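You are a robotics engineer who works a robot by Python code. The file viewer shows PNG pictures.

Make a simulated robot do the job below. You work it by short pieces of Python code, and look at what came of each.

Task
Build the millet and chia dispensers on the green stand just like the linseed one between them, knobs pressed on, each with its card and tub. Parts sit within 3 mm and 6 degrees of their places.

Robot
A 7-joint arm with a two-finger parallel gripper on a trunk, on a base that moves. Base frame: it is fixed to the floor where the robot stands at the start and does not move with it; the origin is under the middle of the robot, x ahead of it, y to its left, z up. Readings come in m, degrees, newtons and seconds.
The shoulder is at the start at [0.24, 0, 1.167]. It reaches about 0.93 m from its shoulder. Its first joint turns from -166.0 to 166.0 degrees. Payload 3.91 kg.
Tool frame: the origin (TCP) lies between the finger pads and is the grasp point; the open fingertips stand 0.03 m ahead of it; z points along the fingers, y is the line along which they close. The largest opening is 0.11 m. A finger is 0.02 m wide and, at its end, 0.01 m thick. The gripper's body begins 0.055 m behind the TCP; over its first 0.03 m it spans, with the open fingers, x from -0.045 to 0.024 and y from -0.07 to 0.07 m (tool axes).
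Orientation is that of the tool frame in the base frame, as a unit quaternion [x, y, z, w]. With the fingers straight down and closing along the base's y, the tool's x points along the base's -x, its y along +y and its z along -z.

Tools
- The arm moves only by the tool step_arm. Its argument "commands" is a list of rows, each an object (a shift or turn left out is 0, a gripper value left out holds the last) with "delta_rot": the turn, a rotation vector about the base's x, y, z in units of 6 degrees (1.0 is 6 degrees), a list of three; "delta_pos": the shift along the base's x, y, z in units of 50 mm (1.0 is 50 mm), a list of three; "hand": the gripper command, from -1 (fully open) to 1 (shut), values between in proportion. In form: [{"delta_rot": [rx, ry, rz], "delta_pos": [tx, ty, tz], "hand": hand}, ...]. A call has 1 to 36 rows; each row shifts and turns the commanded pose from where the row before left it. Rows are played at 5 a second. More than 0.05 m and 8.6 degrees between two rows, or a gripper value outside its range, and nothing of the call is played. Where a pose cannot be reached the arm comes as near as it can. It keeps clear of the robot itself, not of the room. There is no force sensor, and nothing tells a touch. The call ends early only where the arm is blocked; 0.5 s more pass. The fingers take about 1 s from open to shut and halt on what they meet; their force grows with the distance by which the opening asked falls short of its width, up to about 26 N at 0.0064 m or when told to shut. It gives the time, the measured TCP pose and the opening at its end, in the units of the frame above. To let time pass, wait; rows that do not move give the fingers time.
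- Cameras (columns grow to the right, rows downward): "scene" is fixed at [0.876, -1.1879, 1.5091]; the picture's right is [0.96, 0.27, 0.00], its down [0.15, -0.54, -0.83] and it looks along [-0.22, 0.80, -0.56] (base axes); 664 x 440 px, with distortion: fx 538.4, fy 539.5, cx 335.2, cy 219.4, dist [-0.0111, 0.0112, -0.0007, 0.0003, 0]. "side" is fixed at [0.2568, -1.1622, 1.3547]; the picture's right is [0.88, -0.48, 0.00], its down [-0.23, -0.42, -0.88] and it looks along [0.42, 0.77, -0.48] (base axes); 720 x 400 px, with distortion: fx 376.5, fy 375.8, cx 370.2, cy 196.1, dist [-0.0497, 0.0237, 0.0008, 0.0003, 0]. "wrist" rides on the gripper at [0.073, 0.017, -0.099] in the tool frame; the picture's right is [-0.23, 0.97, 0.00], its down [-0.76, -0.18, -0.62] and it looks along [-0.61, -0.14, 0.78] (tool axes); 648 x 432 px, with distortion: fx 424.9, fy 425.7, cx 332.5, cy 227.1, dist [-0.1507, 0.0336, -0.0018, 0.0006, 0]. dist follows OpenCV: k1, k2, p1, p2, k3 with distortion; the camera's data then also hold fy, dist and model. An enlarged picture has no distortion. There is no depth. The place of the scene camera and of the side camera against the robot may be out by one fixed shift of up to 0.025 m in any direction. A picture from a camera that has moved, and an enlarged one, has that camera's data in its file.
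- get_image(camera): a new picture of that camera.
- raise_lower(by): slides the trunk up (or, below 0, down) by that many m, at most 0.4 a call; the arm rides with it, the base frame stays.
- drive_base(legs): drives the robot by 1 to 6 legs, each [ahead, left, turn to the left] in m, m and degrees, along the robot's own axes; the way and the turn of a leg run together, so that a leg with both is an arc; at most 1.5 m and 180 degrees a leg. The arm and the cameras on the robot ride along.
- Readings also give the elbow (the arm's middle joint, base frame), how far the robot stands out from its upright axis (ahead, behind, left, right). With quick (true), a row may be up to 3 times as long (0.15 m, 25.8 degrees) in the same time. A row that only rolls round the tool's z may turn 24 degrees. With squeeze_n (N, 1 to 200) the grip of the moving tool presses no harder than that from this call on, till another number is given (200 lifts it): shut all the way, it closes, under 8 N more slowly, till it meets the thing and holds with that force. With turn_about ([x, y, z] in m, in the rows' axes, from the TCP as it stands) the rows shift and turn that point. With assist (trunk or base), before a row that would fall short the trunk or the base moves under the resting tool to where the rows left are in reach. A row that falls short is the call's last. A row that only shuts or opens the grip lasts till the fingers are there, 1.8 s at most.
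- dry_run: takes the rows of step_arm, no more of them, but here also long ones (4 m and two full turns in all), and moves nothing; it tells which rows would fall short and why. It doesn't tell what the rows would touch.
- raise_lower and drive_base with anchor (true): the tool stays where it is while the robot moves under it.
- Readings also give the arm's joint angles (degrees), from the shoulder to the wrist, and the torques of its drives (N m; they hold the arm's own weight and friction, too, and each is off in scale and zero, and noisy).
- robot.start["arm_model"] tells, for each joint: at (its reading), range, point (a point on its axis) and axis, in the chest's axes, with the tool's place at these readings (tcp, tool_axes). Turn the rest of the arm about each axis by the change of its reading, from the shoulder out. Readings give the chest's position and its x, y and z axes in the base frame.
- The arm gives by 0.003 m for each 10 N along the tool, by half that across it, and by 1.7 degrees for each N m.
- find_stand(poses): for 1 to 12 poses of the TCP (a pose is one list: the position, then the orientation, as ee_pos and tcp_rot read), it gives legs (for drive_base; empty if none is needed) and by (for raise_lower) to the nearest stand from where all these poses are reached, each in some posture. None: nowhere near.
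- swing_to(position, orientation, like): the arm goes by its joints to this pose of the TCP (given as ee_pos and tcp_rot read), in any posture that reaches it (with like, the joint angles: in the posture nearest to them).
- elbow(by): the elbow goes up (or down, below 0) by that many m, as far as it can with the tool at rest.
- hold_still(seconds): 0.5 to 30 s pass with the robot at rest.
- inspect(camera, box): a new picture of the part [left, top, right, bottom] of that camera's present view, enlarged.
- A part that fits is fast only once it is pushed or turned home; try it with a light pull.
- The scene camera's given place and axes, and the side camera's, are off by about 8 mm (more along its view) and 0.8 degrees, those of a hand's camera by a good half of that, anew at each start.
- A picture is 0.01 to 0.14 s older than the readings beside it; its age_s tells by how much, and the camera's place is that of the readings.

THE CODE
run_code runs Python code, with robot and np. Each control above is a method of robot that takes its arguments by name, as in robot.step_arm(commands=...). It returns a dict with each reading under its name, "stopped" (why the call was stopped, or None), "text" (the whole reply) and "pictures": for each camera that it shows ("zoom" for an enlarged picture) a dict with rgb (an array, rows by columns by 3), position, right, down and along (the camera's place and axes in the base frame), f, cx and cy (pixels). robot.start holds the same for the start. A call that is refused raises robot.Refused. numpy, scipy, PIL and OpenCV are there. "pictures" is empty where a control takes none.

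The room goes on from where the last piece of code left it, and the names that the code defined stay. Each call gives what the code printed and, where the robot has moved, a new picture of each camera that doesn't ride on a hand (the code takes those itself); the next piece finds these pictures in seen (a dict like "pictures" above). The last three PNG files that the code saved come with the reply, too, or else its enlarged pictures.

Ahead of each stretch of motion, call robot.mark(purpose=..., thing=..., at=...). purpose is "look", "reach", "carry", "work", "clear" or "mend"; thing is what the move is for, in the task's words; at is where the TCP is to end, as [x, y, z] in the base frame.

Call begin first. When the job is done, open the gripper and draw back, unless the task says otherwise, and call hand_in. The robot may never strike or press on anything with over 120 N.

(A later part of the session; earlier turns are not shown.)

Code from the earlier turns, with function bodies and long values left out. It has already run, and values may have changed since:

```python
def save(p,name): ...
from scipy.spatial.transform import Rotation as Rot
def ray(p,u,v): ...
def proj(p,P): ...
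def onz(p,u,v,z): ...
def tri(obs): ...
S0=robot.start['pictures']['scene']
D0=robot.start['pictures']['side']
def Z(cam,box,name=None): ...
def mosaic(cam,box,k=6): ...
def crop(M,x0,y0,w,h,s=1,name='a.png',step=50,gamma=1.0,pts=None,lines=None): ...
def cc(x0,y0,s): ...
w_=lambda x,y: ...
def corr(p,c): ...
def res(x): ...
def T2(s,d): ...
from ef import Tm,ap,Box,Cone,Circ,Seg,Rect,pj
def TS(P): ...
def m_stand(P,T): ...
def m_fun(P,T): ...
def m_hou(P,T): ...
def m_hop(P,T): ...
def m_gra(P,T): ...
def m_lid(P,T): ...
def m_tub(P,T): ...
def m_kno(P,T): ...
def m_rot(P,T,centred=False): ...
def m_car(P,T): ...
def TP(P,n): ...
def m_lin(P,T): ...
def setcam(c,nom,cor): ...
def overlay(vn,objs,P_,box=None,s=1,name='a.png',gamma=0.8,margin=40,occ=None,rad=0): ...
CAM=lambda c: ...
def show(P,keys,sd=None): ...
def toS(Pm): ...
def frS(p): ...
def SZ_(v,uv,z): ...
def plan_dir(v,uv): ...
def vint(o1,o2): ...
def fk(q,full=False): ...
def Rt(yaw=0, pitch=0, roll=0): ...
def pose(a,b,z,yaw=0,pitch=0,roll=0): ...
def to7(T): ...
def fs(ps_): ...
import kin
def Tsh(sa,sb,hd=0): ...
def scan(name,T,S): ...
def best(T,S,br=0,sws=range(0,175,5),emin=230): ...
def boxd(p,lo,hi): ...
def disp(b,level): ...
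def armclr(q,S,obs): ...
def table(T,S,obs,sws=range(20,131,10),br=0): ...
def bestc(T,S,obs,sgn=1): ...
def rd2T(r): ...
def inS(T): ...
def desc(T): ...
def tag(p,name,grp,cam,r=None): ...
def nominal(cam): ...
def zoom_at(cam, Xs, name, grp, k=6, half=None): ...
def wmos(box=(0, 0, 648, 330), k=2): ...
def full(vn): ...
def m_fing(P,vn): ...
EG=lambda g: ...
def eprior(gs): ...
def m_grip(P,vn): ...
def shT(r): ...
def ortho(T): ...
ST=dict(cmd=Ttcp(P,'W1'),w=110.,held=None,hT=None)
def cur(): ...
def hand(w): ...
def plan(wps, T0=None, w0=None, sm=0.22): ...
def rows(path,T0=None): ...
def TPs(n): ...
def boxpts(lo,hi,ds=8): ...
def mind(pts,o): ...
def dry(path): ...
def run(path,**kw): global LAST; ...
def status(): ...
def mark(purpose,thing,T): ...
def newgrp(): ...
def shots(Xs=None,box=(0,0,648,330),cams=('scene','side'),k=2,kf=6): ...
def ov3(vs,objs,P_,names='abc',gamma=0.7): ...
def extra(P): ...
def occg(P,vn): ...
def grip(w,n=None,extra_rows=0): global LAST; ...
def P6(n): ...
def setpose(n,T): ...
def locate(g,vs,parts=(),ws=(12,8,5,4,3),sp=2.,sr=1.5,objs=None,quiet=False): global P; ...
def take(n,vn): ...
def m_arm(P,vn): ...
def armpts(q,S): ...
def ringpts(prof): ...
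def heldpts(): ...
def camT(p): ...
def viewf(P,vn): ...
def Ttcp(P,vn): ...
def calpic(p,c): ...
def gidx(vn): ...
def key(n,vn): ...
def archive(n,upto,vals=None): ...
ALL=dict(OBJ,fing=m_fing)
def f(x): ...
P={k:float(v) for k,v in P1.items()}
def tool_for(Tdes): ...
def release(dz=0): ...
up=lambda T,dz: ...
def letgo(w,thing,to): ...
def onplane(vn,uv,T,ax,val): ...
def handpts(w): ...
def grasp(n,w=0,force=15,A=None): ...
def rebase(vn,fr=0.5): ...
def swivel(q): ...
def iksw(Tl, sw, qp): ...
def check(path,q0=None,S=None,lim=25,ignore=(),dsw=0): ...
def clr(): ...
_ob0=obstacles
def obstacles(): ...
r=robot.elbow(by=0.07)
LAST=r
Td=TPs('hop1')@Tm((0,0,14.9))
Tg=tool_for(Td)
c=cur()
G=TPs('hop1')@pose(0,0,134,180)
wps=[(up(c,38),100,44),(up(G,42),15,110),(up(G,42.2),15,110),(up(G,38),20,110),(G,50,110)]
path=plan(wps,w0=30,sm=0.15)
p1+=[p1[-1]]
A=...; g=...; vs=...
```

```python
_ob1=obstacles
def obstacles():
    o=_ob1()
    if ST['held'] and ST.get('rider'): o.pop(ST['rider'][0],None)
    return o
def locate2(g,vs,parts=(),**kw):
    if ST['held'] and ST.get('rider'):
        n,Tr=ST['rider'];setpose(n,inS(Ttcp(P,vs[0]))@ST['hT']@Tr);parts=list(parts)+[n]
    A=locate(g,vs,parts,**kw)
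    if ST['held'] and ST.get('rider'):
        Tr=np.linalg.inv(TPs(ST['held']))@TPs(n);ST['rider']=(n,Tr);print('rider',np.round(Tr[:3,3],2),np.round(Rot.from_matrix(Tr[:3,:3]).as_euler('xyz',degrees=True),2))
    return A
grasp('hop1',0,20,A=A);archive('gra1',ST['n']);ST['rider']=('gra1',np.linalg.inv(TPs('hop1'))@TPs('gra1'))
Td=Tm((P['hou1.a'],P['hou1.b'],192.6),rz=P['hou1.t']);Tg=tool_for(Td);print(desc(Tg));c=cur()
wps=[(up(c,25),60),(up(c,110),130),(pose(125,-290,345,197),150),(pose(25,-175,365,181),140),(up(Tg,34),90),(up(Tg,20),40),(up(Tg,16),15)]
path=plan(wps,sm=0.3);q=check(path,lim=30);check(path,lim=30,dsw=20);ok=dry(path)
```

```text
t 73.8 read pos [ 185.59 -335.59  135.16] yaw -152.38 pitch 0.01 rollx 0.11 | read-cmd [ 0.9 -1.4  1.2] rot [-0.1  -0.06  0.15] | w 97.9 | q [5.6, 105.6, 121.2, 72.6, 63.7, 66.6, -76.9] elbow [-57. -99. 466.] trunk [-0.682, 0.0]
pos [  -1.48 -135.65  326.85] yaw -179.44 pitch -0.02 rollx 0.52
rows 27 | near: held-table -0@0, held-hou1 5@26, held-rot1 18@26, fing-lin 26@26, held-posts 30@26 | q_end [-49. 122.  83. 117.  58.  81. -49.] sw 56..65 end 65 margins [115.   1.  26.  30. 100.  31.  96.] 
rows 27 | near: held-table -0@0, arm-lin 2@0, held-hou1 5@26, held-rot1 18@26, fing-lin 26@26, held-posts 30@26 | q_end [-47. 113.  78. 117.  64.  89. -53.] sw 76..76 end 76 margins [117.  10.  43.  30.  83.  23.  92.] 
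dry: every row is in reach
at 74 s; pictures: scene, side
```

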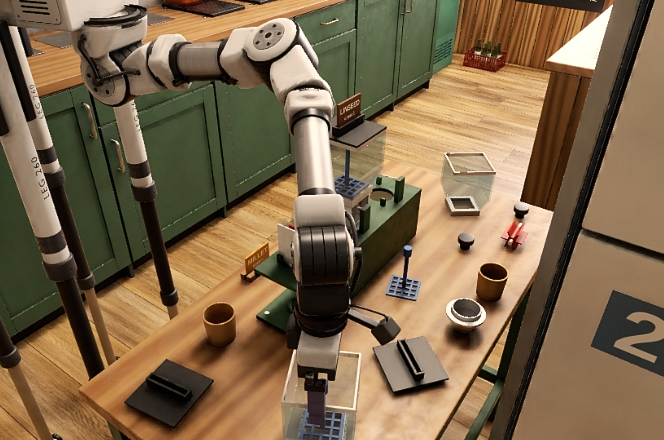

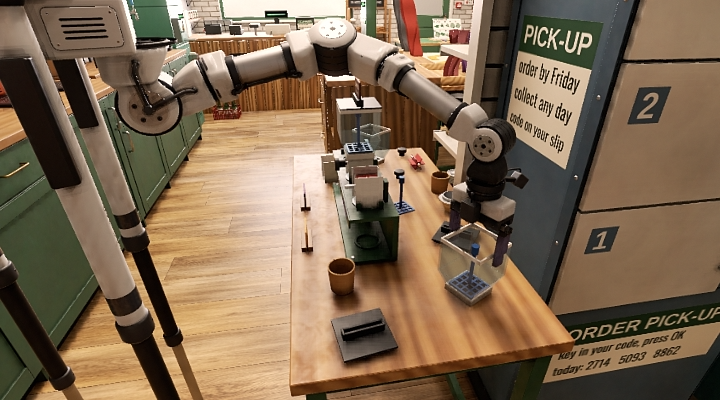

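```python
mark('carry','hopper with grate onto the chia housing',Tg);run(path);clr()
g,vs=shots([0,-135,215]);A=locate2(g,vs,['hou1']);ov3(vs,ALL,P)
```

```text
t 79.5 read pos [  -1.89 -137.14  343.06] yaw -179.40 pitch -0.09 rollx 0.57 | read-cmd [-0.4 -1.5  0.2] rot [-0.04 -0.07  0.04] | w 97.9 | q [-45.4, 106.3, 74.3, 116.7, 68.1, 95.4, -56.2] elbow [-229.  142.  496.] trunk [-0.682, 0.0]
sw 83.7 arm clearance 85 (lin)
{'g16w': (2584, 0.4), 'g16c': (1167, 0.35), 'g16i': (2838, 0.35)}
tool pos [  -1.47 -136.88  342.93] yaw -179.41 pitch -0.22 rollx 0.65 | minus cmd [ 0.   -1.23  0.07] [-0.13 -0.2   0.03] e [ 0.48  0.11 -0.14 -0.12 -0.09 -0.01] sd [0.03 0.06 0.04 0.01 0.01 0.01]
hou1.a=-0.37(0.10), hou1.b=-135.92(0.16), hou1.z=128.87(0.15), hou1.rx=0.01(0.16), hou1.ry=-0.06(0.11), hou1.t=0.03(0.07)
gra1.a=-0.63(0.03), gra1.b=-139.32(0.05), gra1.z=223.86(0.04), gra1.rx=-0.50(0.04), gra1.ry=-0.27(0.04), gra1.t=0.27(0.08)
hop1.a=-0.14(0.03), hop1.b=-137.95(0.06), hop1.z=208.85(0.04), hop1.rx=-0.41(0.03), hop1.ry=-0.23(0.02), hop1.t=0.29(0.03)
in hand [  0.82  -0.45 134.09] z axis [-0.     0.004 -1.   ] x axis [ 1.     0.005 -0.   ]
rider [-0.44 -1.47 15.01] [-0.09 -0.04 -0.02]
at 80 s; pictures: scene, side, a.png, b.png, c.png
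```

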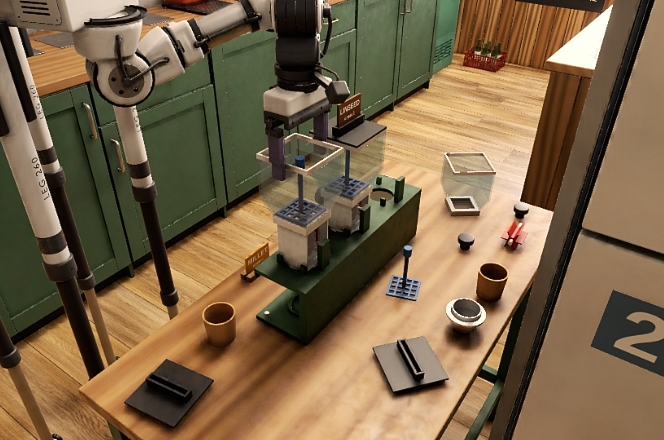

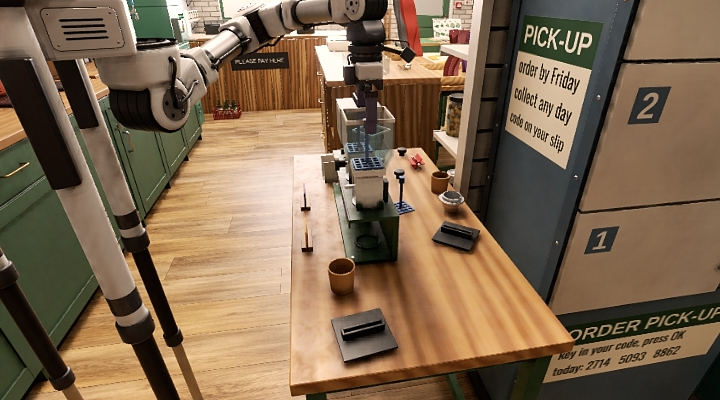

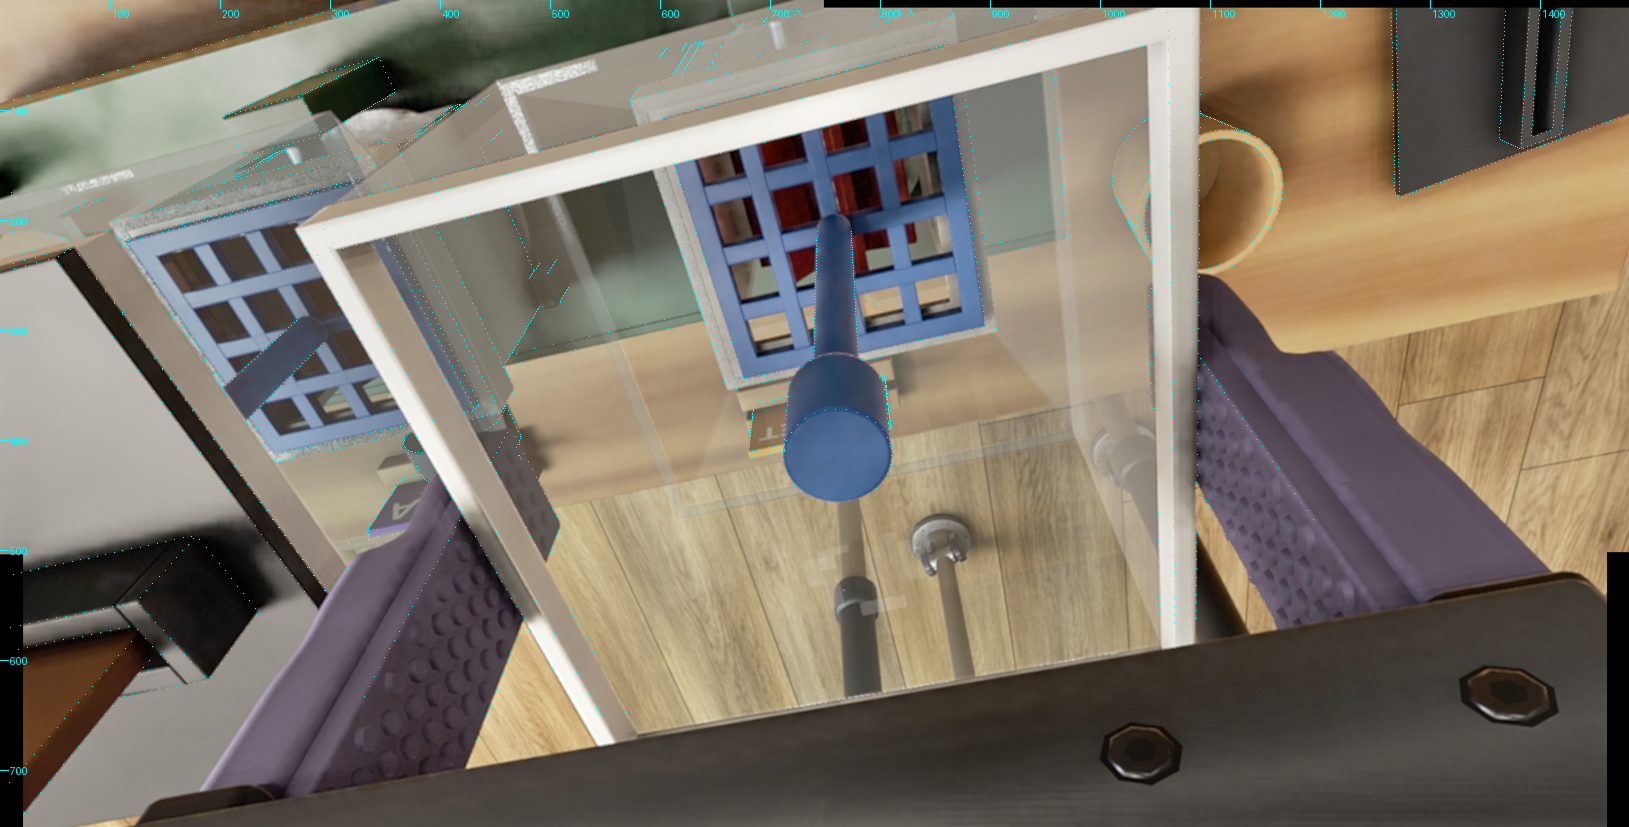

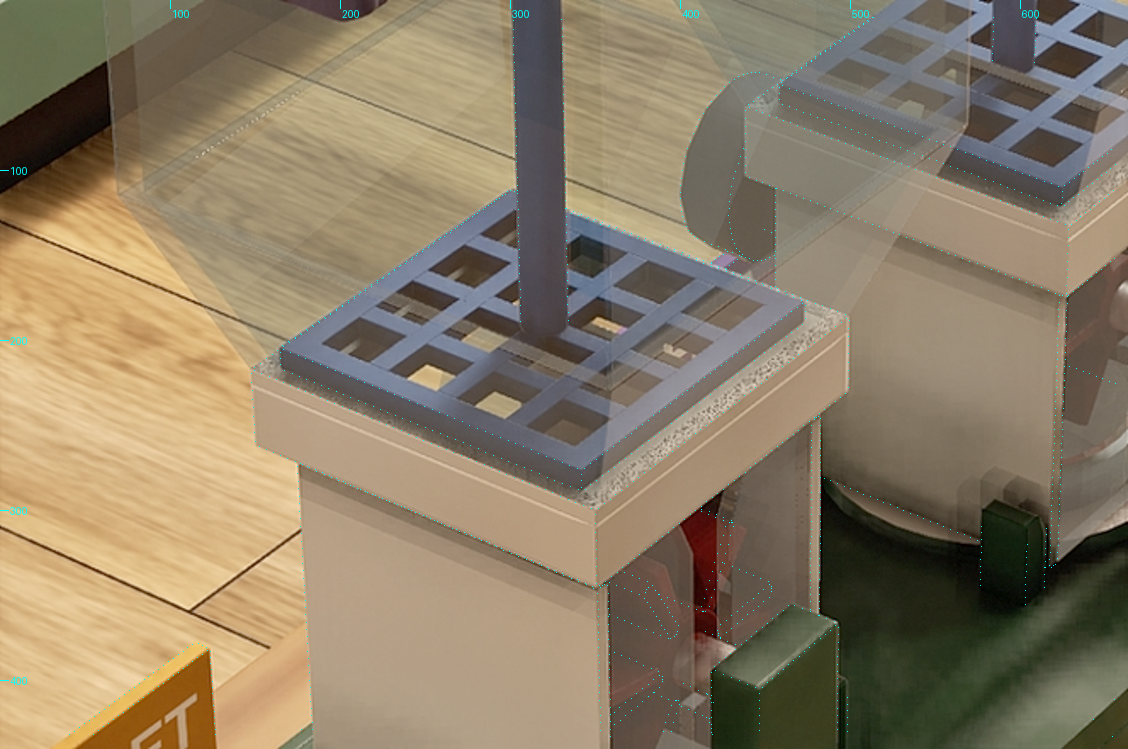

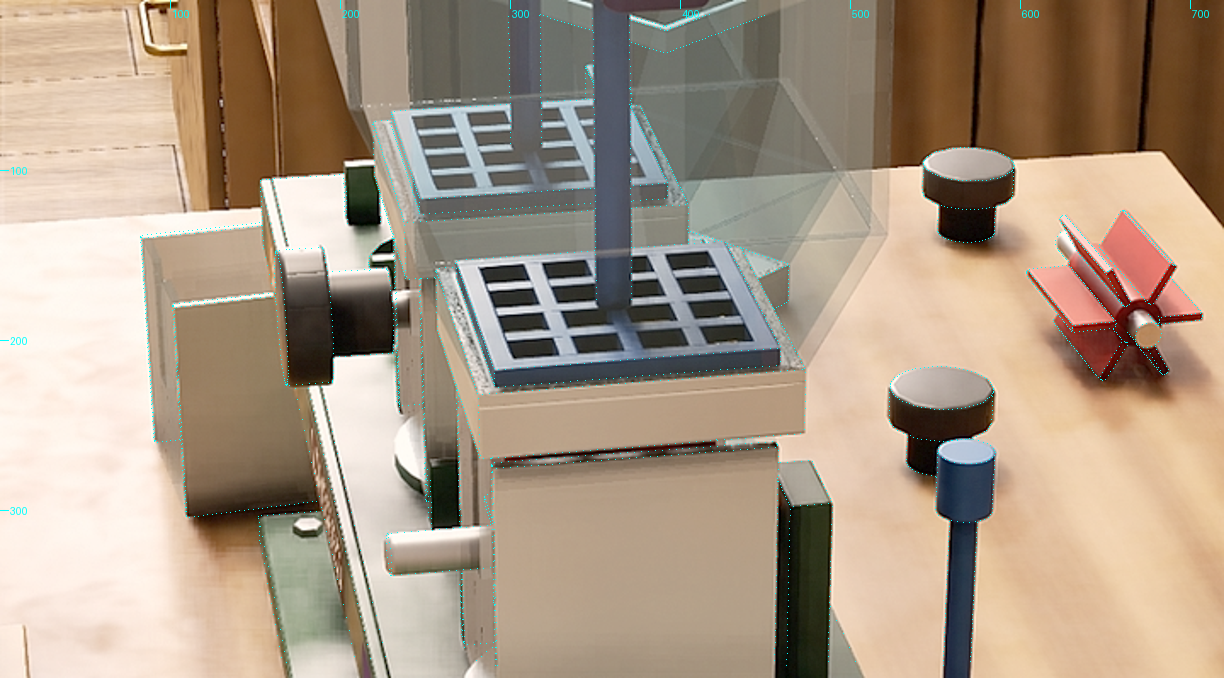

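```python
zoom_at('scene',[0,-135,165],g+'c2',g);zoom_at('side',[0,-135,165],g+'i2',g);zoom_at('scene',[0,-135,300],g+'c3',g);zoom_at('side',[0,-135,300],g+'i3',g)
vs2=vs+[g+x for x in('c2','i2','c3','i3')]
A=locate2(g,vs2,['hou1','rot1','fun1'],ws=(5,4,3,3));ov3([g+'c2',g+'i2'],ALL,P)
```

```text
{'g16w': (2580, 0.42), 'g16c': (1159, 0.35), 'g16i': (2832, 0.36), 'g16c2': (1156, 0.36), 'g16i2': (2627, 0.3), 'g16c3': (1088, 0.27), 'g16i3': (2433, 0.23)}
tool pos [  -1.49 -136.81  342.9 ] yaw -179.41 pitch -0.22 rollx 0.67 | minus cmd [-0.01 -1.15  0.04] [-0.14 -0.2   0.03] e [ 0.49  0.19 -0.17 -0.14 -0.09 -0.01] sd [0.02 0.04 0.03 0.01 0.01 0.01]
hou1.a=-0.44(0.06), hou1.b=-135.78(0.08), hou1.z=128.96(0.08), hou1.rx=0.10(0.08), hou1.ry=-0.02(0.07), hou1.t=-0.03(0.05)
rot1.a=0.43(0.12), rot1.b=-134.92(0.29), rot1.z=147.42(0.16), rot1.rx=1.32(0.35), rot1.ry=-1.25(0.21), rot1.t=-1.73(0.39)
fun1.a=0.02(0.26), fun1.b=-135.27(0.34), fun1.z=90.11(0.17), fun1.rx=-0.04(0.34), fun1.ry=0.07(0.23), fun1.t=-45.27
gra1.a=-0.65(0.02), gra1.b=-139.31(0.04), gra1.z=223.86(0.03), gra1.rx=-0.56(0.03), gra1.ry=-0.29(0.03), gra1.t=0.25(0.07)
hop1.a=-0.14(0.02), hop1.b=-138.00(0.04), hop1.z=208.89(0.02), hop1.rx=-0.48(0.02), hop1.ry=-0.23(0.01), hop1.t=0.27(0.02)
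in hand [  0.82  -0.36 134.02] z axis [-0.     0.003 -1.   ] x axis [ 1.     0.006 -0.   ]
rider [-0.46 -1.43 14.96] [-0.08 -0.06 -0.02]
at 80 s; pictures: a.png, b.png
```

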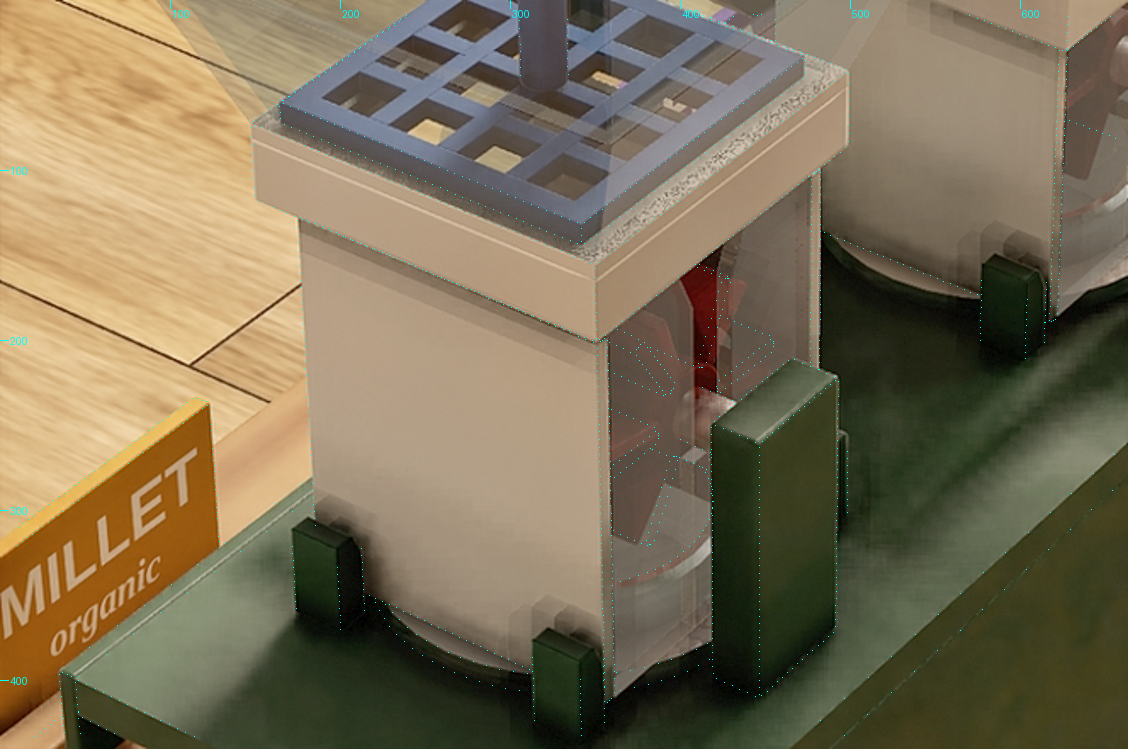

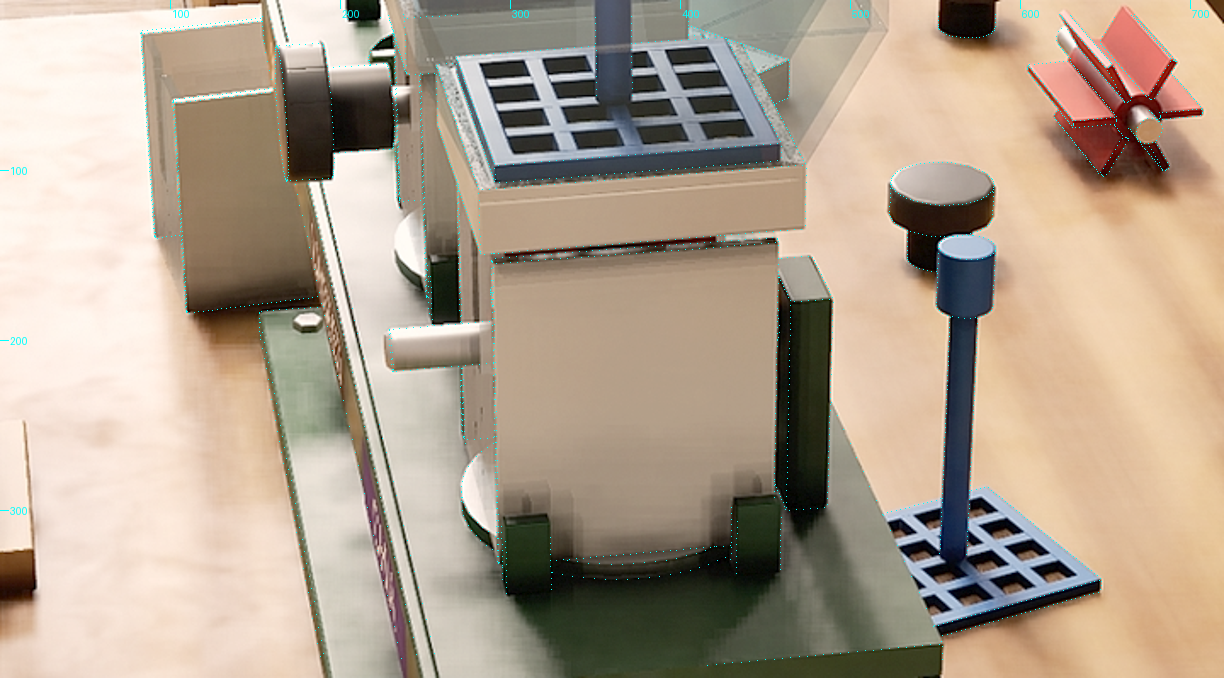

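```python
setpose('rot1',Tm((-0.5,-135.8,147.3)));P['fun1.b']=-135.0
rebase(vs[0])
Td=Tm((-0.25,-135.45,192.6),rz=0.05);Tg=tool_for(Td);print(desc(Tg))
run(plan([(up(Tg,14.5),8),(up(Tg,13),6)]))
archive('hop1',ST['n']);archive('gra1',ST['n'])
g,vs=shots([0,-135,205]);A=locate2(g,vs,[],ws=(8,5,4,3))
```

```text
pos [  -1.06 -135.37  326.62] yaw -179.63 pitch 0.00 rollx 0.19
t 81.4 read pos [  -1.04 -134.1   339.66] yaw -179.52 pitch 0.09 rollx 0.13 | read-cmd [0.  1.3 0. ] rot [0.05 0.09 0.11] | w 97.9 | q [-45.4, 106.3, 74.8, 116.7, 68.4, 95.5, -56.0] elbow [-229.  142.  496.] trunk [-0.682, 0.0]
{'g17w': (2574, 0.45), 'g17c': (1146, 0.35), 'g17i': (2784, 0.32)}
tool pos [  -1.25 -134.76  339.71] yaw -179.45 pitch 0.07 rollx 0.22 | minus cmd [-0.19  0.61  0.09] [-0.03  0.07  0.18] e [-0.42 -0.56  0.05 -0.09  0.01  0.06] sd [0.03 0.06 0.04 0.01 0.01 0.01]
gra1.a=-1.05(0.03), gra1.b=-136.31(0.05), gra1.z=220.59(0.04), gra1.rx=-0.09(0.04), gra1.ry=-0.00(0.05), gra1.t=0.18(0.08)
hop1.a=-0.60(0.04), hop1.b=-134.86(0.06), hop1.z=205.61(0.04), hop1.rx=0.00(0.03), hop1.ry=0.06(0.02), hop1.t=0.24(0.03)
in hand [  0.81  -0.41 134.1 ] z axis [-0.     0.004 -1.   ] x axis [ 1.     0.005 -0.   ]
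rider [-0.47 -1.45 14.97] [-0.09 -0.06 -0.06]
at 81 s; pictures: scene, side, 335_zoom.png, 336_zoom.png, 337_zoom.png
```

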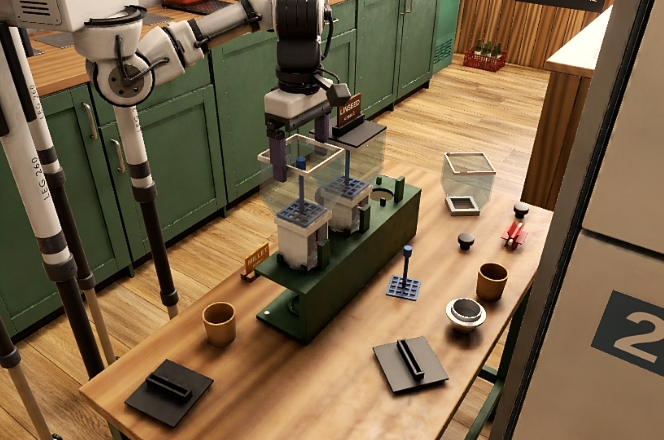

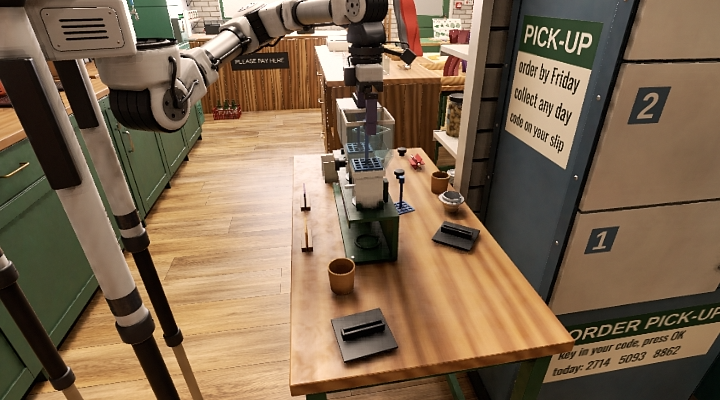

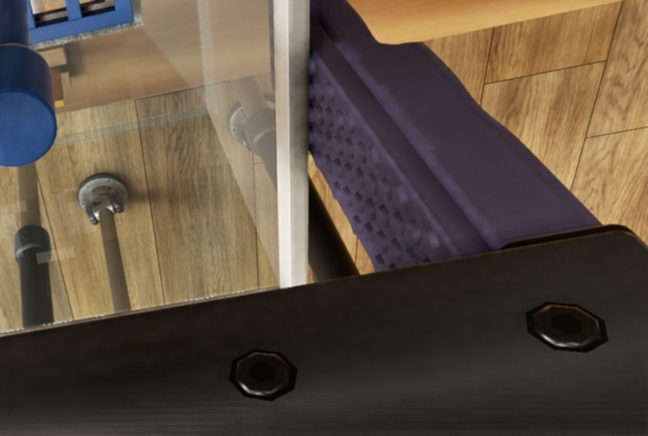

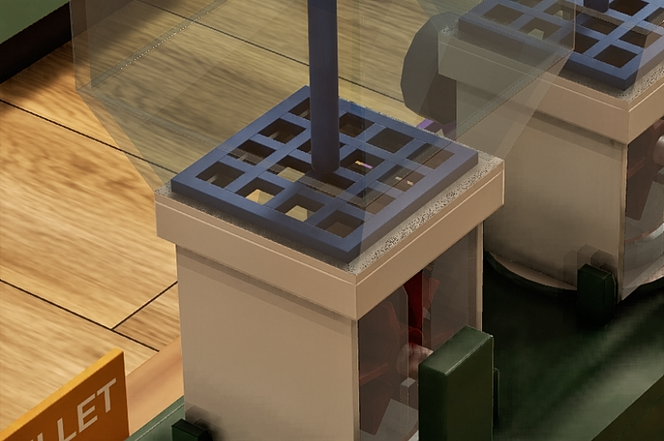

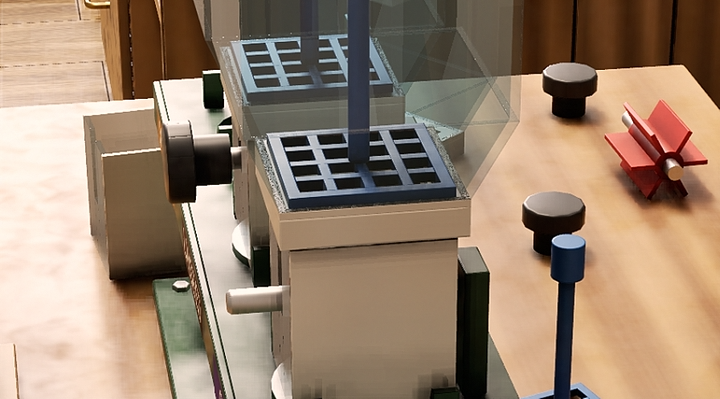

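```python
c=cur();run(plan([(Tm((0.1,-0.4,-1.0))@c,4),(Tm((0.1,-0.4,-5))@c,8),(Tm((0.1,-0.4,-13.0))@c,14)]))
archive('hop1',ST['n']);archive('gra1',ST['n']);archive('hou1',ST['n'])
g,vs=shots([0,-135,185]);A=locate2(g,vs,['hou1'],ws=(8,5,4,3));ov3(vs[1:],ALL,P)
```

```text
t 84.0 read pos [  -1.88 -135.66  326.06] yaw -179.52 pitch 0.09 rollx 0.13 | read-cmd [-0.9  0.1 -0.6] rot [0.05 0.09 0.11] | w 97.9 | q [-45.4, 105.5, 76.1, 117.5, 69.6, 94.5, -56.2] elbow [-230.  142.  489.] trunk [-0.682, 0.0]
{'g18w': (2515, 0.42), 'g18c': (1168, 0.31), 'g18i': (2894, 0.31)}
tool pos [  -1.01 -134.88  327.64] yaw -179.46 pitch 0.06 rollx 0.24 | minus cmd [-0.05  0.9   1.02] [-0.06  0.06  0.17] e [ 1.07  0.45  1.57 -0.12  0.    0.06] sd [0.03 0.06 0.04 0.01 0.01 0.01]
hou1.a=-0.46(0.09), hou1.b=-135.93(0.17), hou1.z=129.10(0.13), hou1.rx=-0.14(0.25), hou1.ry=0.01(0.14), hou1.t=-0.00(0.08)
gra1.a=-0.77(0.03), gra1.b=-136.47(0.05), gra1.z=208.57(0.04), gra1.rx=-0.10(0.04), gra1.ry=-0.00(0.05), gra1.t=0.20(0.08)
hop1.a=-0.34(0.04), hop1.b=-134.98(0.06), hop1.z=193.58(0.04), hop1.rx=-0.00(0.03), hop1.ry=0.06(0.02), hop1.t=0.22(0.03)
in hand [  0.81  -0.45 134.06] z axis [-0.     0.004 -1.   ] x axis [ 1.     0.006 -0.   ]
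rider [-0.45 -1.48 14.99] [-0.1  -0.06 -0.02]
at 84 s; pictures: scene, side, a.png, b.png
```

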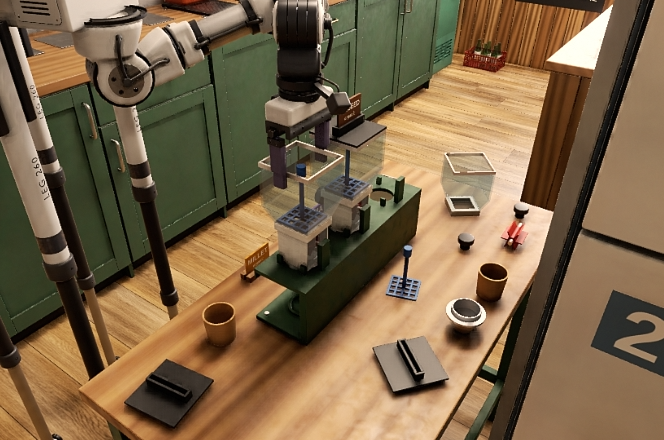

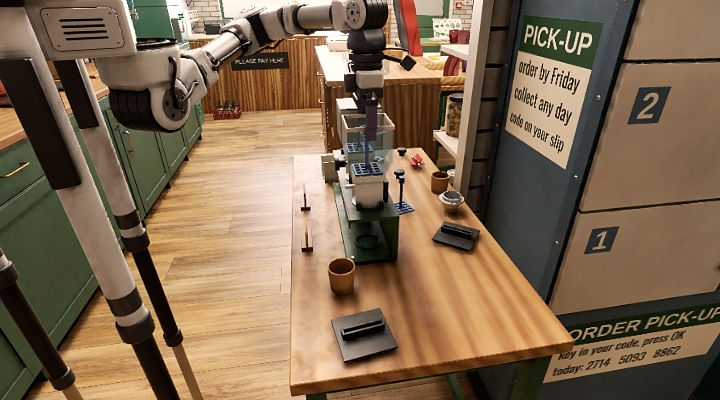

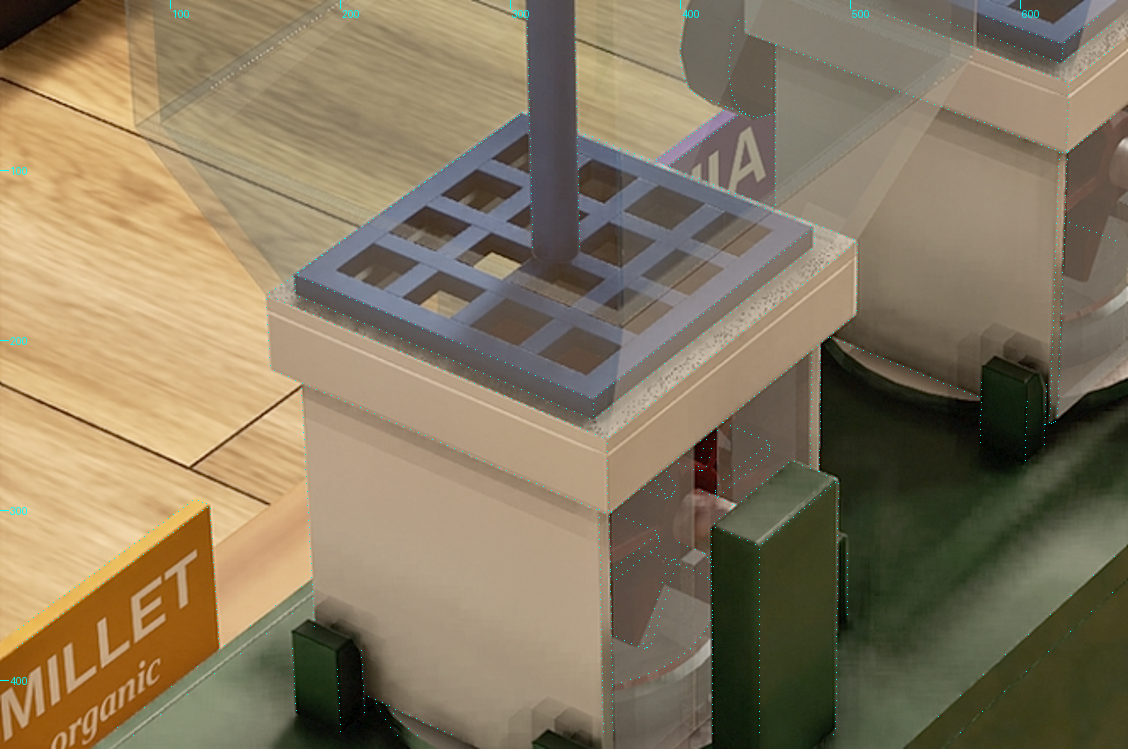

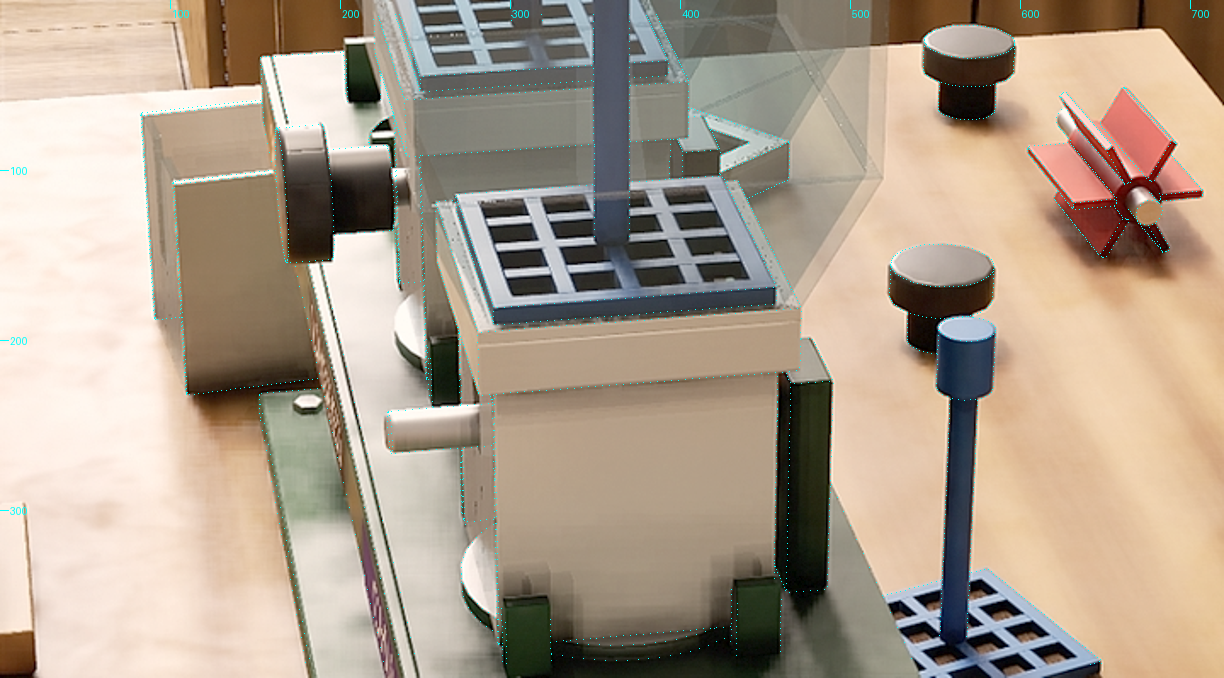

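```python
def iksw(Tl,sw,qp,soft=18.):
    def ev(s):
        ss=kin.ik(Tl,s)
        if not ss: return None,1e9
        q=min(ss,key=lambda x:np.abs(x-qp)[4:].sum());m=kin.margin(q)
        return q,(np.maximum(0,soft-m)**2).sum()+1e4*np.maximum(0,0.5-m).sum()
    q,c0=ev(sw)
    if q is None: return None,sw
    for it in range(40):
        (qa,ca),(qb,cb)=ev(sw+1),ev(sw-1)
        if min(ca,cb)>=c0-2: break
        q,c0,sw=(qa,ca,sw+1) if ca<cb else (qb,cb,sw-1)
    if kin.margin(q).min()<0 or np.abs(q-qp).max()>70: return None,sw
    return q,sw
def atsw(T,sw,qp,S=None):
    S=inS(shT(LAST)) if S is None else S
    return min(kin.ik(np.linalg.inv(S)@T,sw),key=lambda x:np.abs(x-qp)[4:].sum())
held_=ST['held'];ST['held']=None
S_=inS(shT(LAST));ob=obstacles()
def armtab(T,S=None,sws=range(45,96,5),qp=None):
    S=inS(shT(LAST)) if S is None else S;o=[];ob=obstacles()
    for sw in sws:
        ss=kin.ik(np.linalg.inv(S)@T,sw)
        if not ss: return 'far'
        q=ss[0];a=armpts(q,S);o.append('%d:m%d c%d'%(sw,kin.margin(q)[[0,1,2,3,5]].min(),min(mind(a,v) for v in ob.values())))
    return ' | '.join(o)
for pit in(0,-25):
  for z in(45,100,150,200,260):
    G=TPs('lid1')@Tm((0,0,z-30),rz=270)@pose(0,0,0,0,pit)@Tm((0,0,-30));print(pit,z,armtab(G))
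for sh in[(-500,-250),(-560,-260),(-520,-330),(-450,-400)]:
    G=TPs('lid1')@pose(0,0,45,270);print(sh,armtab(G,Tsh(*sh,19)));print('   top',armtab(pose(0,-135,375,270),Tsh(*sh,19)))
ST['held']=held_
```

```text
0 45 45:m10 c77 | 50:m14 c61 | 55:m17 c46 | 60:m20 c29 | 65:m24 c11 | 70:m28 c-5 | 75:m31 c-22 | 80:m35 c-39 | 85:m35 c-54 | 90:m34 c-58 | 95:m30 c-52
0 100 45:m4 c106 | 50:m8 c91 | 55:m11 c76 | 60:m15 c61 | 65:m19 c46 | 70:m23 c29 | 75:m27 c13 | 80:m31 c-3 | 85:m32 c-20 | 90:m30 c-37 | 95:m26 c-54
0 150 45:m0 c137 | 50:m3 c123 | 55:m7 c108 | 60:m11 c94 | 65:m15 c79 | 70:m19 c61 | 75:m23 c35 | 80:m27 c11 | 85:m31 c-6 | 90:m27 c-9 | 95:m22 c-27
0 200 45:m-4 c170 | 50:m0 c156 | 55:m3 c142 | 60:m7 c128 | 65:m11 c107 | 70:m15 c83 | 75:m20 c60 | 80:m24 c34 | 85:m27 c10 | 90:m23 c-6 | 95:m19 c-8
0 260 45:m-8 c203 | 50:m-4 c197 | 55:m0 c183 | 60:m3 c160 | 65:m7 c136 | 70:m11 c111 | 75:m16 c87 | 80:m20 c64 | 85:m23 c40 | 90:m19 c17 | 95:m15 c0
-25 45 45:m11 c78 | 50:m14 c78 | 55:m18 c63 | 60:m21 c42 | 65:m24 c21 | 70:m25 c0 | 75:m25 c-21 | 80:m25 c-40 | 85:m25 c-53 | 90:m23 c-60 | 95:m19 c-53
-25 100 45:m5 c126 | 50:m8 c109 | 55:m12 c91 | 60:m16 c72 | 65:m20 c52 | 70:m21 c32 | 75:m21 c12 | 80:m21 c-8 | 85:m21 c-28 | 90:m19 c-46 | 95:m15 c-57
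-25 150 45:m0 c152 | 50:m3 c136 | 55:m7 c119 | 60:m11 c102 | 65:m15 c84 | 70:m19 c65 | 75:m19 c45 | 80:m19 c25 | 85:m19 c4 | 90:m16 c-16 | 95:m12 c-39
-25 200 45:m-5 c182 | 50:m0 c166 | 55:m3 c150 | 60:m7 c133 | 65:m11 c114 | 70:m16 c88 | 75:m19 c64 | 80:m19 c42 | 85:m17 c26 | 90:m12 c9 | 95:m8 c-17
-25 260 45:m-9 c218 | 50:m-5 c204 | 55:m0 c188 | 60:m3 c165 | 65:m7 c138 | 70:m12 c112 | 75:m16 c86 | 80:m18 c63 | 85:m13 c42 | 90:m9 c24 | 95:m4 c12
(-500, -250) 45:m12 c86 | 50:m15 c72 | 55:m18 c58 | 60:m21 c46 | 65:m25 c34 | 70:m28 c25 | 75:m32 c20 | 80:m35 c21 | 85:m38 c23 | 90:m34 c26 | 95:m30 c30
   top 45:m-12 c105 | 50:m-8 c105 | 55:m-5 c105 | 60:m-1 c105 | 65:m1 c105 | 70:m5 c105 | 75:m9 c105 | 80:m12 c105 | 85:m14 c105 | 90:m10 c105 | 95:m7 c105
(-560, -260) 45:m13 c90 | 50:m17 c90 | 55:m20 c80 | 60:m23 c72 | 65:m26 c65 | 70:m29 c60 | 75:m33 c58 | 80:m36 c58 | 85:m38 c60 | 90:m34 c62 | 95:m31 c65
   top 45:m-8 c105 | 50:m-5 c105 | 55:m-2 c105 | 60:m0 c105 | 65:m3 c105 | 70:m7 c105 | 75:m10 c105 | 80:m13 c105 | 85:m13 c105 | 90:m10 c105 | 95:m7 c105
(-520, -330) 45:m11 c89 | 50:m15 c89 | 55:m18 c80 | 60:m21 c71 | 65:m24 c63 | 70:m28 c58 | 75:m32 c56 | 80:m35 c58 | 85:m38 c60 | 90:m34 c63 | 95:m30 c66
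   top 45:m-9 c105 | 50:m-6 c105 | 55:m-3 c105 | 60:m0 c105 | 65:m3 c105 | 70:m6 c105 | 75:m9 c105 | 80:m13 c105 | 85:m13 c105 | 90:m10 c105 | 95:m7 c105
(-450, -400) 45:m9 c89 | 50:m12 c88 | 55:m15 c76 | 60:m19 c66 | 65:m23 c59 | 70:m26 c54 | 75:m26 c53 | 80:m26 c55 | 85:m26 c59 | 90:m26 c63 | 95:m26 c68
   top 45:m-11 c105 | 50:m-8 c105 | 55:m-4 c105 | 60:m-1 c105 | 65:m2 c105 | 70:m5 c105 | 75:m9 c105 | 80:m12 c105 | 85:m14 c105 | 90:m10 c105 | 95:m7 c105
at 84 s; pictures: none, as the robot has not moved
```

```python
held_=ST['held'];ST['held']=None
_ob2=obstacles
EXTRA={}
def obstacles():
    o=_ob2();o.update(EXTRA);return o
I4=np.eye(4)
EXTRA={'chialid':[(I4,[-8,-175,326],[8,-95,343])],'milhop':[(I4,[-50,85,238],[50,185,323]),(I4,[-36,99,125],[36,171,238])]}
for sh in[(-300,50),(-300,-50),(-300,-150),(-300,150),(-330,0)]:
    for z in(45,130):
        print(sh,z,armtab(pose(231,-145,z,141),Tsh(*sh),range(35,86,5)))
print('tilted')
for pit in(25,-25):
    G=Tm((231,-145,15))@pose(0,0,0,141,pit)@Tm((0,0,-30));print(pit,np.round(G[:3,3]-205*G[:3,2]),armtab(G,Tsh(-300,0),range(35,86,5)))
EXTRA={'chialid':[(I4,[-8,-175,326],[8,-95,343])]}
for sh in[(-310,50),(-310,150),(-310,250),(-360,200)]:
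    print(sh);print('  fun2',armtab(pose(268,-4,70,0),Tsh(*sh),range(50,96,5)));print('  gra2',armtab(pose(126,28,116,0),Tsh(*sh),range(50,96,5)));print('  hou2',armtab(pose(-54,266,80,0),Tsh(*sh),range(50,96,5)));print('  stM ',armtab(pose(0,135,160,0),Tsh(*sh),range(50,96,5)))
EXTRA={};ST['held']=held_
```

```text
(-300, 50) 45 35:m3 c64 | 40:m8 c58 | 45:m12 c54 | 50:m17 c52 | 55:m21 c51 | 60:m25 c47 | 65:m28 c30 | 70:m31 c14 | 75:m34 c-3 | 80:m37 c-21 | 85:m38 c-39
(-300, 50) 130 35:m3 c107 | 40:m6 c104 | 45:m8 c99 | 50:m11 c93 | 55:m14 c88 | 60:m17 c84 | 65:m20 c76 | 70:m24 c61 | 75:m27 c42 | 80:m30 c23 | 85:m32 c4
(-300, -50) 45 35:m4 c71 | 40:m8 c59 | 45:m13 c48 | 50:m17 c39 | 55:m21 c32 | 60:m23 c27 | 65:m27 c26 | 70:m30 c15 | 75:m33 c0 | 80:m36 c-18 | 85:m38 c-37
(-300, -50) 130 35:m1 c103 | 40:m4 c98 | 45:m7 c92 | 50:m10 c85 | 55:m13 c76 | 60:m16 c67 | 65:m19 c59 | 70:m23 c53 | 75:m26 c44 | 80:m30 c26 | 85:m32 c5
(-300, -150) 45 35:m4 c63 | 40:m9 c56 | 45:m13 c45 | 50:m17 c30 | 55:m20 c15 | 60:m23 c2 | 65:m26 c-6 | 70:m30 c-9 | 75:m33 c-21 | 80:m36 c-35 | 85:m38 c-39
(-300, -150) 130 35:m1 c94 | 40:m3 c86 | 45:m6 c78 | 50:m9 c69 | 55:m12 c58 | 60:m16 c45 | 65:m19 c31 | 70:m23 c19 | 75:m26 c9 | 80:m30 c4 | 85:m32 c0
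(-300, 150) 45 35:m2 c50 | 40:m7 c50 | 45:m12 c52 | 50:m16 c54 | 55:m21 c46 | 60:m25 c33 | 65:m29 c19 | 70:m32 c5 | 75:m35 c-9 | 80:m38 c-24 | 85:m38 c-39
(-300, 150) 130 35:m6 c99 | 40:m9 c96 | 45:m12 c94 | 50:m14 c92 | 55:m17 c87 | 60:m19 c77 | 65:m22 c66 | 70:m25 c51 | 75:m28 c35 | 80:m31 c19 | 85:m31 c3
(-330, 0) 45 35:m3 c48 | 40:m8 c38 | 45:m12 c30 | 50:m17 c23 | 55:m21 c19 | 60:m25 c17 | 65:m28 c16 | 70:m31 c7 | 75:m34 c-7 | 80:m37 c-22 | 85:m38 c-40
(-330, 0) 130 35:m5 c90 | 40:m7 c85 | 45:m9 c80 | 50:m12 c73 | 55:m15 c65 | 60:m18 c57 | 65:m21 c52 | 70:m24 c47 | 75:m27 c38 | 80:m31 c22 | 85:m32 c3
tilted
25 [ 308. -208.  228.] 35:m1 c13 | 40:m6 c6 | 45:m10 c-1 | 50:m15 c-10 | 55:m19 c-20 | 60:m24 c-31 | 65:m24 c-40 | 70:m22 c-34 | 75:m19 c-33 | 80:m17 c-43 | 85:m14 c-47
-25 [154. -82. 228.] 35:m3 c36 | 40:m8 c33 | 45:m12 c28 | 50:m16 c20 | 55:m20 c13 | 60:m23 c4 | 65:m26 c-5 | 70:m30 c-16 | 75:m33 c-29 | 80:m36 c-45 | 85:m38 c-51
(-310, 50)
  fun2 50:m18 c76 | 55:m20 c76 | 60:m23 c76 | 65:m26 c76 | 70:m29 c76 | 75:m32 c76 | 80:m35 c76 | 85:m36 c76 | 90:m33 c76 | 95:m29 c76
  gra2 50:m6 c21 | 55:m10 c20 | 60:m13 c19 | 65:m17 c19 | 70:m21 c18 | 75:m25 c17 | 80:m30 c16 | 85:m31 c16 | 90:m29 c15 | 95:m25 c15
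  hou2 50:m7 c48 | 55:m10 c48 | 60:m13 c48 | 65:m13 c48 | 70:m13 c48 | 75:m13 c48 | 80:m13 c48 | 85:m13 c48 | 90:m13 c48 | 95:m13 c48
  stM  50:m-1 c48 | 55:m3 c48 | 60:m7 c48 | 65:m8 c48 | 70:m8 c48 | 75:m8 c48 | 80:m8 c48 | 85:m8 c48 | 90:m8 c48 | 95:m8 c48
(-310, 150)
  fun2 50:m18 c76 | 55:m21 c76 | 60:m24 c76 | 65:m27 c76 | 70:m30 c76 | 75:m33 c76 | 80:m36 c76 | 85:m36 c76 | 90:m33 c76 | 95:m30 c76
  gra2 50:m7 c27 | 55:m10 c27 | 60:m14 c26 | 65:m18 c26 | 70:m22 c26 | 75:m26 c26 | 80:m30 c25 | 85:m33 c25 | 90:m29 c25 | 95:m25 c24
  hou2 50:m4 c48 | 55:m4 c48 | 60:m4 c48 | 65:m4 c48 | 70:m4 c48 | 75:m4 c48 | 80:m4 c48 | 85:m4 c48 | 90:m4 c48 | 95:m4 c48
  stM  50:m-1 c48 | 55:m2 c48 | 60:m6 c48 | 65:m6 c48 | 70:m6 c48 | 75:m6 c48 | 80:m6 c48 | 85:m6 c48 | 90:m6 c48 | 95:m6 c48
(-310, 250)
  fun2 50:m17 c76 | 55:m21 c76 | 60:m26 c76 | 65:m29 c76 | 70:m31 c76 | 75:m34 c76 | 80:m36 c76 | 85:m35 c76 | 90:m33 c76 | 95:m30 c76
  gra2 50:m8 c30 | 55:m12 c30 | 60:m15 c30 | 65:m19 c30 | 70:m23 c30 | 75:m26 c30 | 80:m30 c30 | 85:m33 c30 | 90:m29 c30 | 95:m25 c30
  hou2 50:m0 c48 | 55:m0 c48 | 60:m0 c48 | 65:m0 c48 | 70:m0 c48 | 75:m0 c48 | 80:m0 c48 | 85:m0 c48 | 90:m0 c48 | 95:m0 c48
  stM  50:m-1 c48 | 55:m3 c48 | 60:m7 c48 | 65:m10 c48 | 70:m10 c48 | 75:m10 c48 | 80:m10 c48 | 85:m10 c48 | 90:m10 c48 | 95:m10 c48
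(-360, 200)
  fun2 50:m16 c69 | 55:m21 c71 | 60:m26 c72 | 65:m30 c74 | 70:m33 c75 | 75:m35 c76 | 80:m37 c76 | 85:m35 c76 | 90:m33 c76 | 95:m31 c76
  gra2 50:m10 c23 | 55:m13 c23 | 60:m16 c23 | 65:m20 c23 | 70:m23 c23 | 75:m27 c23 | 80:m31 c23 | 85:m33 c23 | 90:m29 c23 | 95:m25 c22
  hou2 50:m6 c48 | 55:m9 c48 | 60:m9 c48 | 65:m9 c48 | 70:m9 c48 | 75:m9 c48 | 80:m9 c48 | 85:m9 c48 | 90:m9 c48 | 95:m9 c48
  stM  50:m0 c48 | 55:m4 c48 | 60:m8 c48 | 65:m12 c48 | 70:m16 c48 | 75:m16 c48 | 80:m16 c48 | 85:m16 c48 | 90:m16 c48 | 95:m16 c48
at 84 s; pictures: none, as the robot has not moved
```

```python
Sc,Dc=calpic(S0,'scene'),calpic(D0,'side')
print('cabinet foot',[np.round(toS(onz(Sc,*uv,0))) for uv in[(131,279),(296,173),(393,108)]],[np.round(toS(onz(Dc,*uv,0))) for uv in[(105,283),(160,203),(200,140)]])
print('counter edge',[np.round(toS(onz(Sc,*uv,0.92))) for uv in[(10,100),(170,42)]],[np.round(toS(onz(Dc,*uv,0.92))) for uv in[(15,135),(100,92)]])
print('robot centre',toS([LAST['robot x, y, heading'][0],LAST['robot x, y, heading'][1],0]))
```

```text
cabinet foot [array([-1227.,   232.,  -780.]), array([-1229.,  1377.,  -780.]), array([-1257.,  2552.,  -780.])] [array([-1257.,   821.,  -780.]), array([-1237.,  1695.,  -780.]), array([-1246.,  3057.,  -780.])]
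counter edge [array([-1105.,   -59.,   140.]), array([-1190.,   599.,   140.])] [array([-1135.,   516.,   140.]), array([-1143.,  1180.,   140.])]
robot centre [-634.811 -232.328 -780.138]
at 84 s; pictures: none, as the robot has not moved
```

```python
c=cur();run(plan([(up(c,-0.9),5)],sm=0.1))
archive('hop1',ST['n']);archive('gra1',ST['n'])
letgo(110,'hopper',up(c,48));ST['rider']=None
run(plan([(up(c,30),70),(up(c,48),70)]))
P['hop1.z']=192.6;P['gra1.z']=207.6
def drive(da,db,turn=0):
    global LAST
    S=shT(LAST);d=S[:3,:3].T@(TS(P)[:3,:3]@[da,db,0])/1000;th=np.radians(turn)
    if abs(th)>1e-6: d[:2]=np.linalg.solve(np.array([[np.sin(th),np.cos(th)-1],[1-np.cos(th),np.sin(th)]])/th,d[:2])
    r=robot.drive_base(legs=[[float(d[0]),float(d[1]),turn]]);LAST=r;ST['cmd']=ortho(rd2T(r));print(r['stopped']);status();print('shoulder',np.round(inS(shT(r))[:3,3]),'centre',np.round(toS([*r['robot x, y, heading'][:2],0])),r['robot x, y, heading'])
G=TPs('lid1')@pose(0,0,44.5,270)
mark('reach','lid for the chia dispenser',G)
drive(-81,-185)
g,vs=shots([0,-135,260],kf=4);A=locate(g,vs,['hop1','gra1']);ov3(vs,ALL,P)
```

```text
t 84.7 read pos [  -1.53 -135.11  327.16] yaw -179.52 pitch 0.09 rollx 0.13 | read-cmd [-0.6  0.7  1.4] rot [0.05 0.09 0.11] | w 97.9 | q [-45.4, 105.5, 76.2, 117.5, 69.7, 94.5, -56.3] elbow [-230.  142.  489.] trunk [-0.682, 0.0]
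t 85.5 read pos [  -1.78 -135.31  327.06] yaw -179.52 pitch 0.09 rollx 0.13 | read-cmd [-0.8  0.5  1.3] rot [0.05 0.09 0.11] | w 109.9 | q [-45.4, 105.5, 76.2, 117.6, 69.7, 94.4, -56.3] elbow [-230.  142.  489.] trunk [-0.682, 0.0]
t 87.4 read pos [   0.   -133.74  374.56] yaw -179.52 pitch 0.09 rollx 0.13 | read-cmd [ 1.   2.  -0.1] rot [0.05 0.09 0.11] | w 109.9 | q [-44.9, 107.9, 71.3, 114.0, 65.6, 98.7, -55.3] elbow [-229.  135.  508.] trunk [-0.682, 0.0]
None
t 89.5 read pos [ -82.97 -319.29  376.26] yaw -179.63 pitch 0.09 rollx 0.13 | read-cmd [0. 0. 0.] rot [ 0.  0. -0.] | w 109.9 | q [-44.9, 108.0, 71.3, 114.0, 65.5, 98.7, -55.4] elbow [-310.  -45.  509.] trunk [-0.684, -0.001]
shoulder [-490. -337.  389.] centre [-715. -414. -780.] [-0.1339, -0.4993, 0.1]
{'g19w': (1110, 0.39), 'g19c': (2340, 0.21), 'g19i': (4029, 0.29)}
tool pos [ -82.   -319.12  375.63] yaw -179.53 pitch 0.02 rollx 0.19 | minus cmd [ 0.98  0.17 -0.63] [-0.06 -0.07  0.1 ] e [ 0.98 -0.16 -0.63 -0.08 -0.05  0.1 ] sd [0.11 0.18 0.12 0.03 0.02 0.01]
hop1.a=-0.96(0.05), hop1.b=-135.41(0.08), hop1.z=191.85(0.04), hop1.rx=0.02(0.03), hop1.ry=-0.02(0.03), hop1.t=0.20(0.06)
gra1.a=-1.53(0.05), gra1.b=-136.94(0.10), gra1.z=206.72(0.07), gra1.rx=-0.11(0.09), gra1.ry=-0.04(0.07), gra1.t=0.22(0.12)
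at 90 s; pictures: scene, side, a.png, b.png, c.png
```

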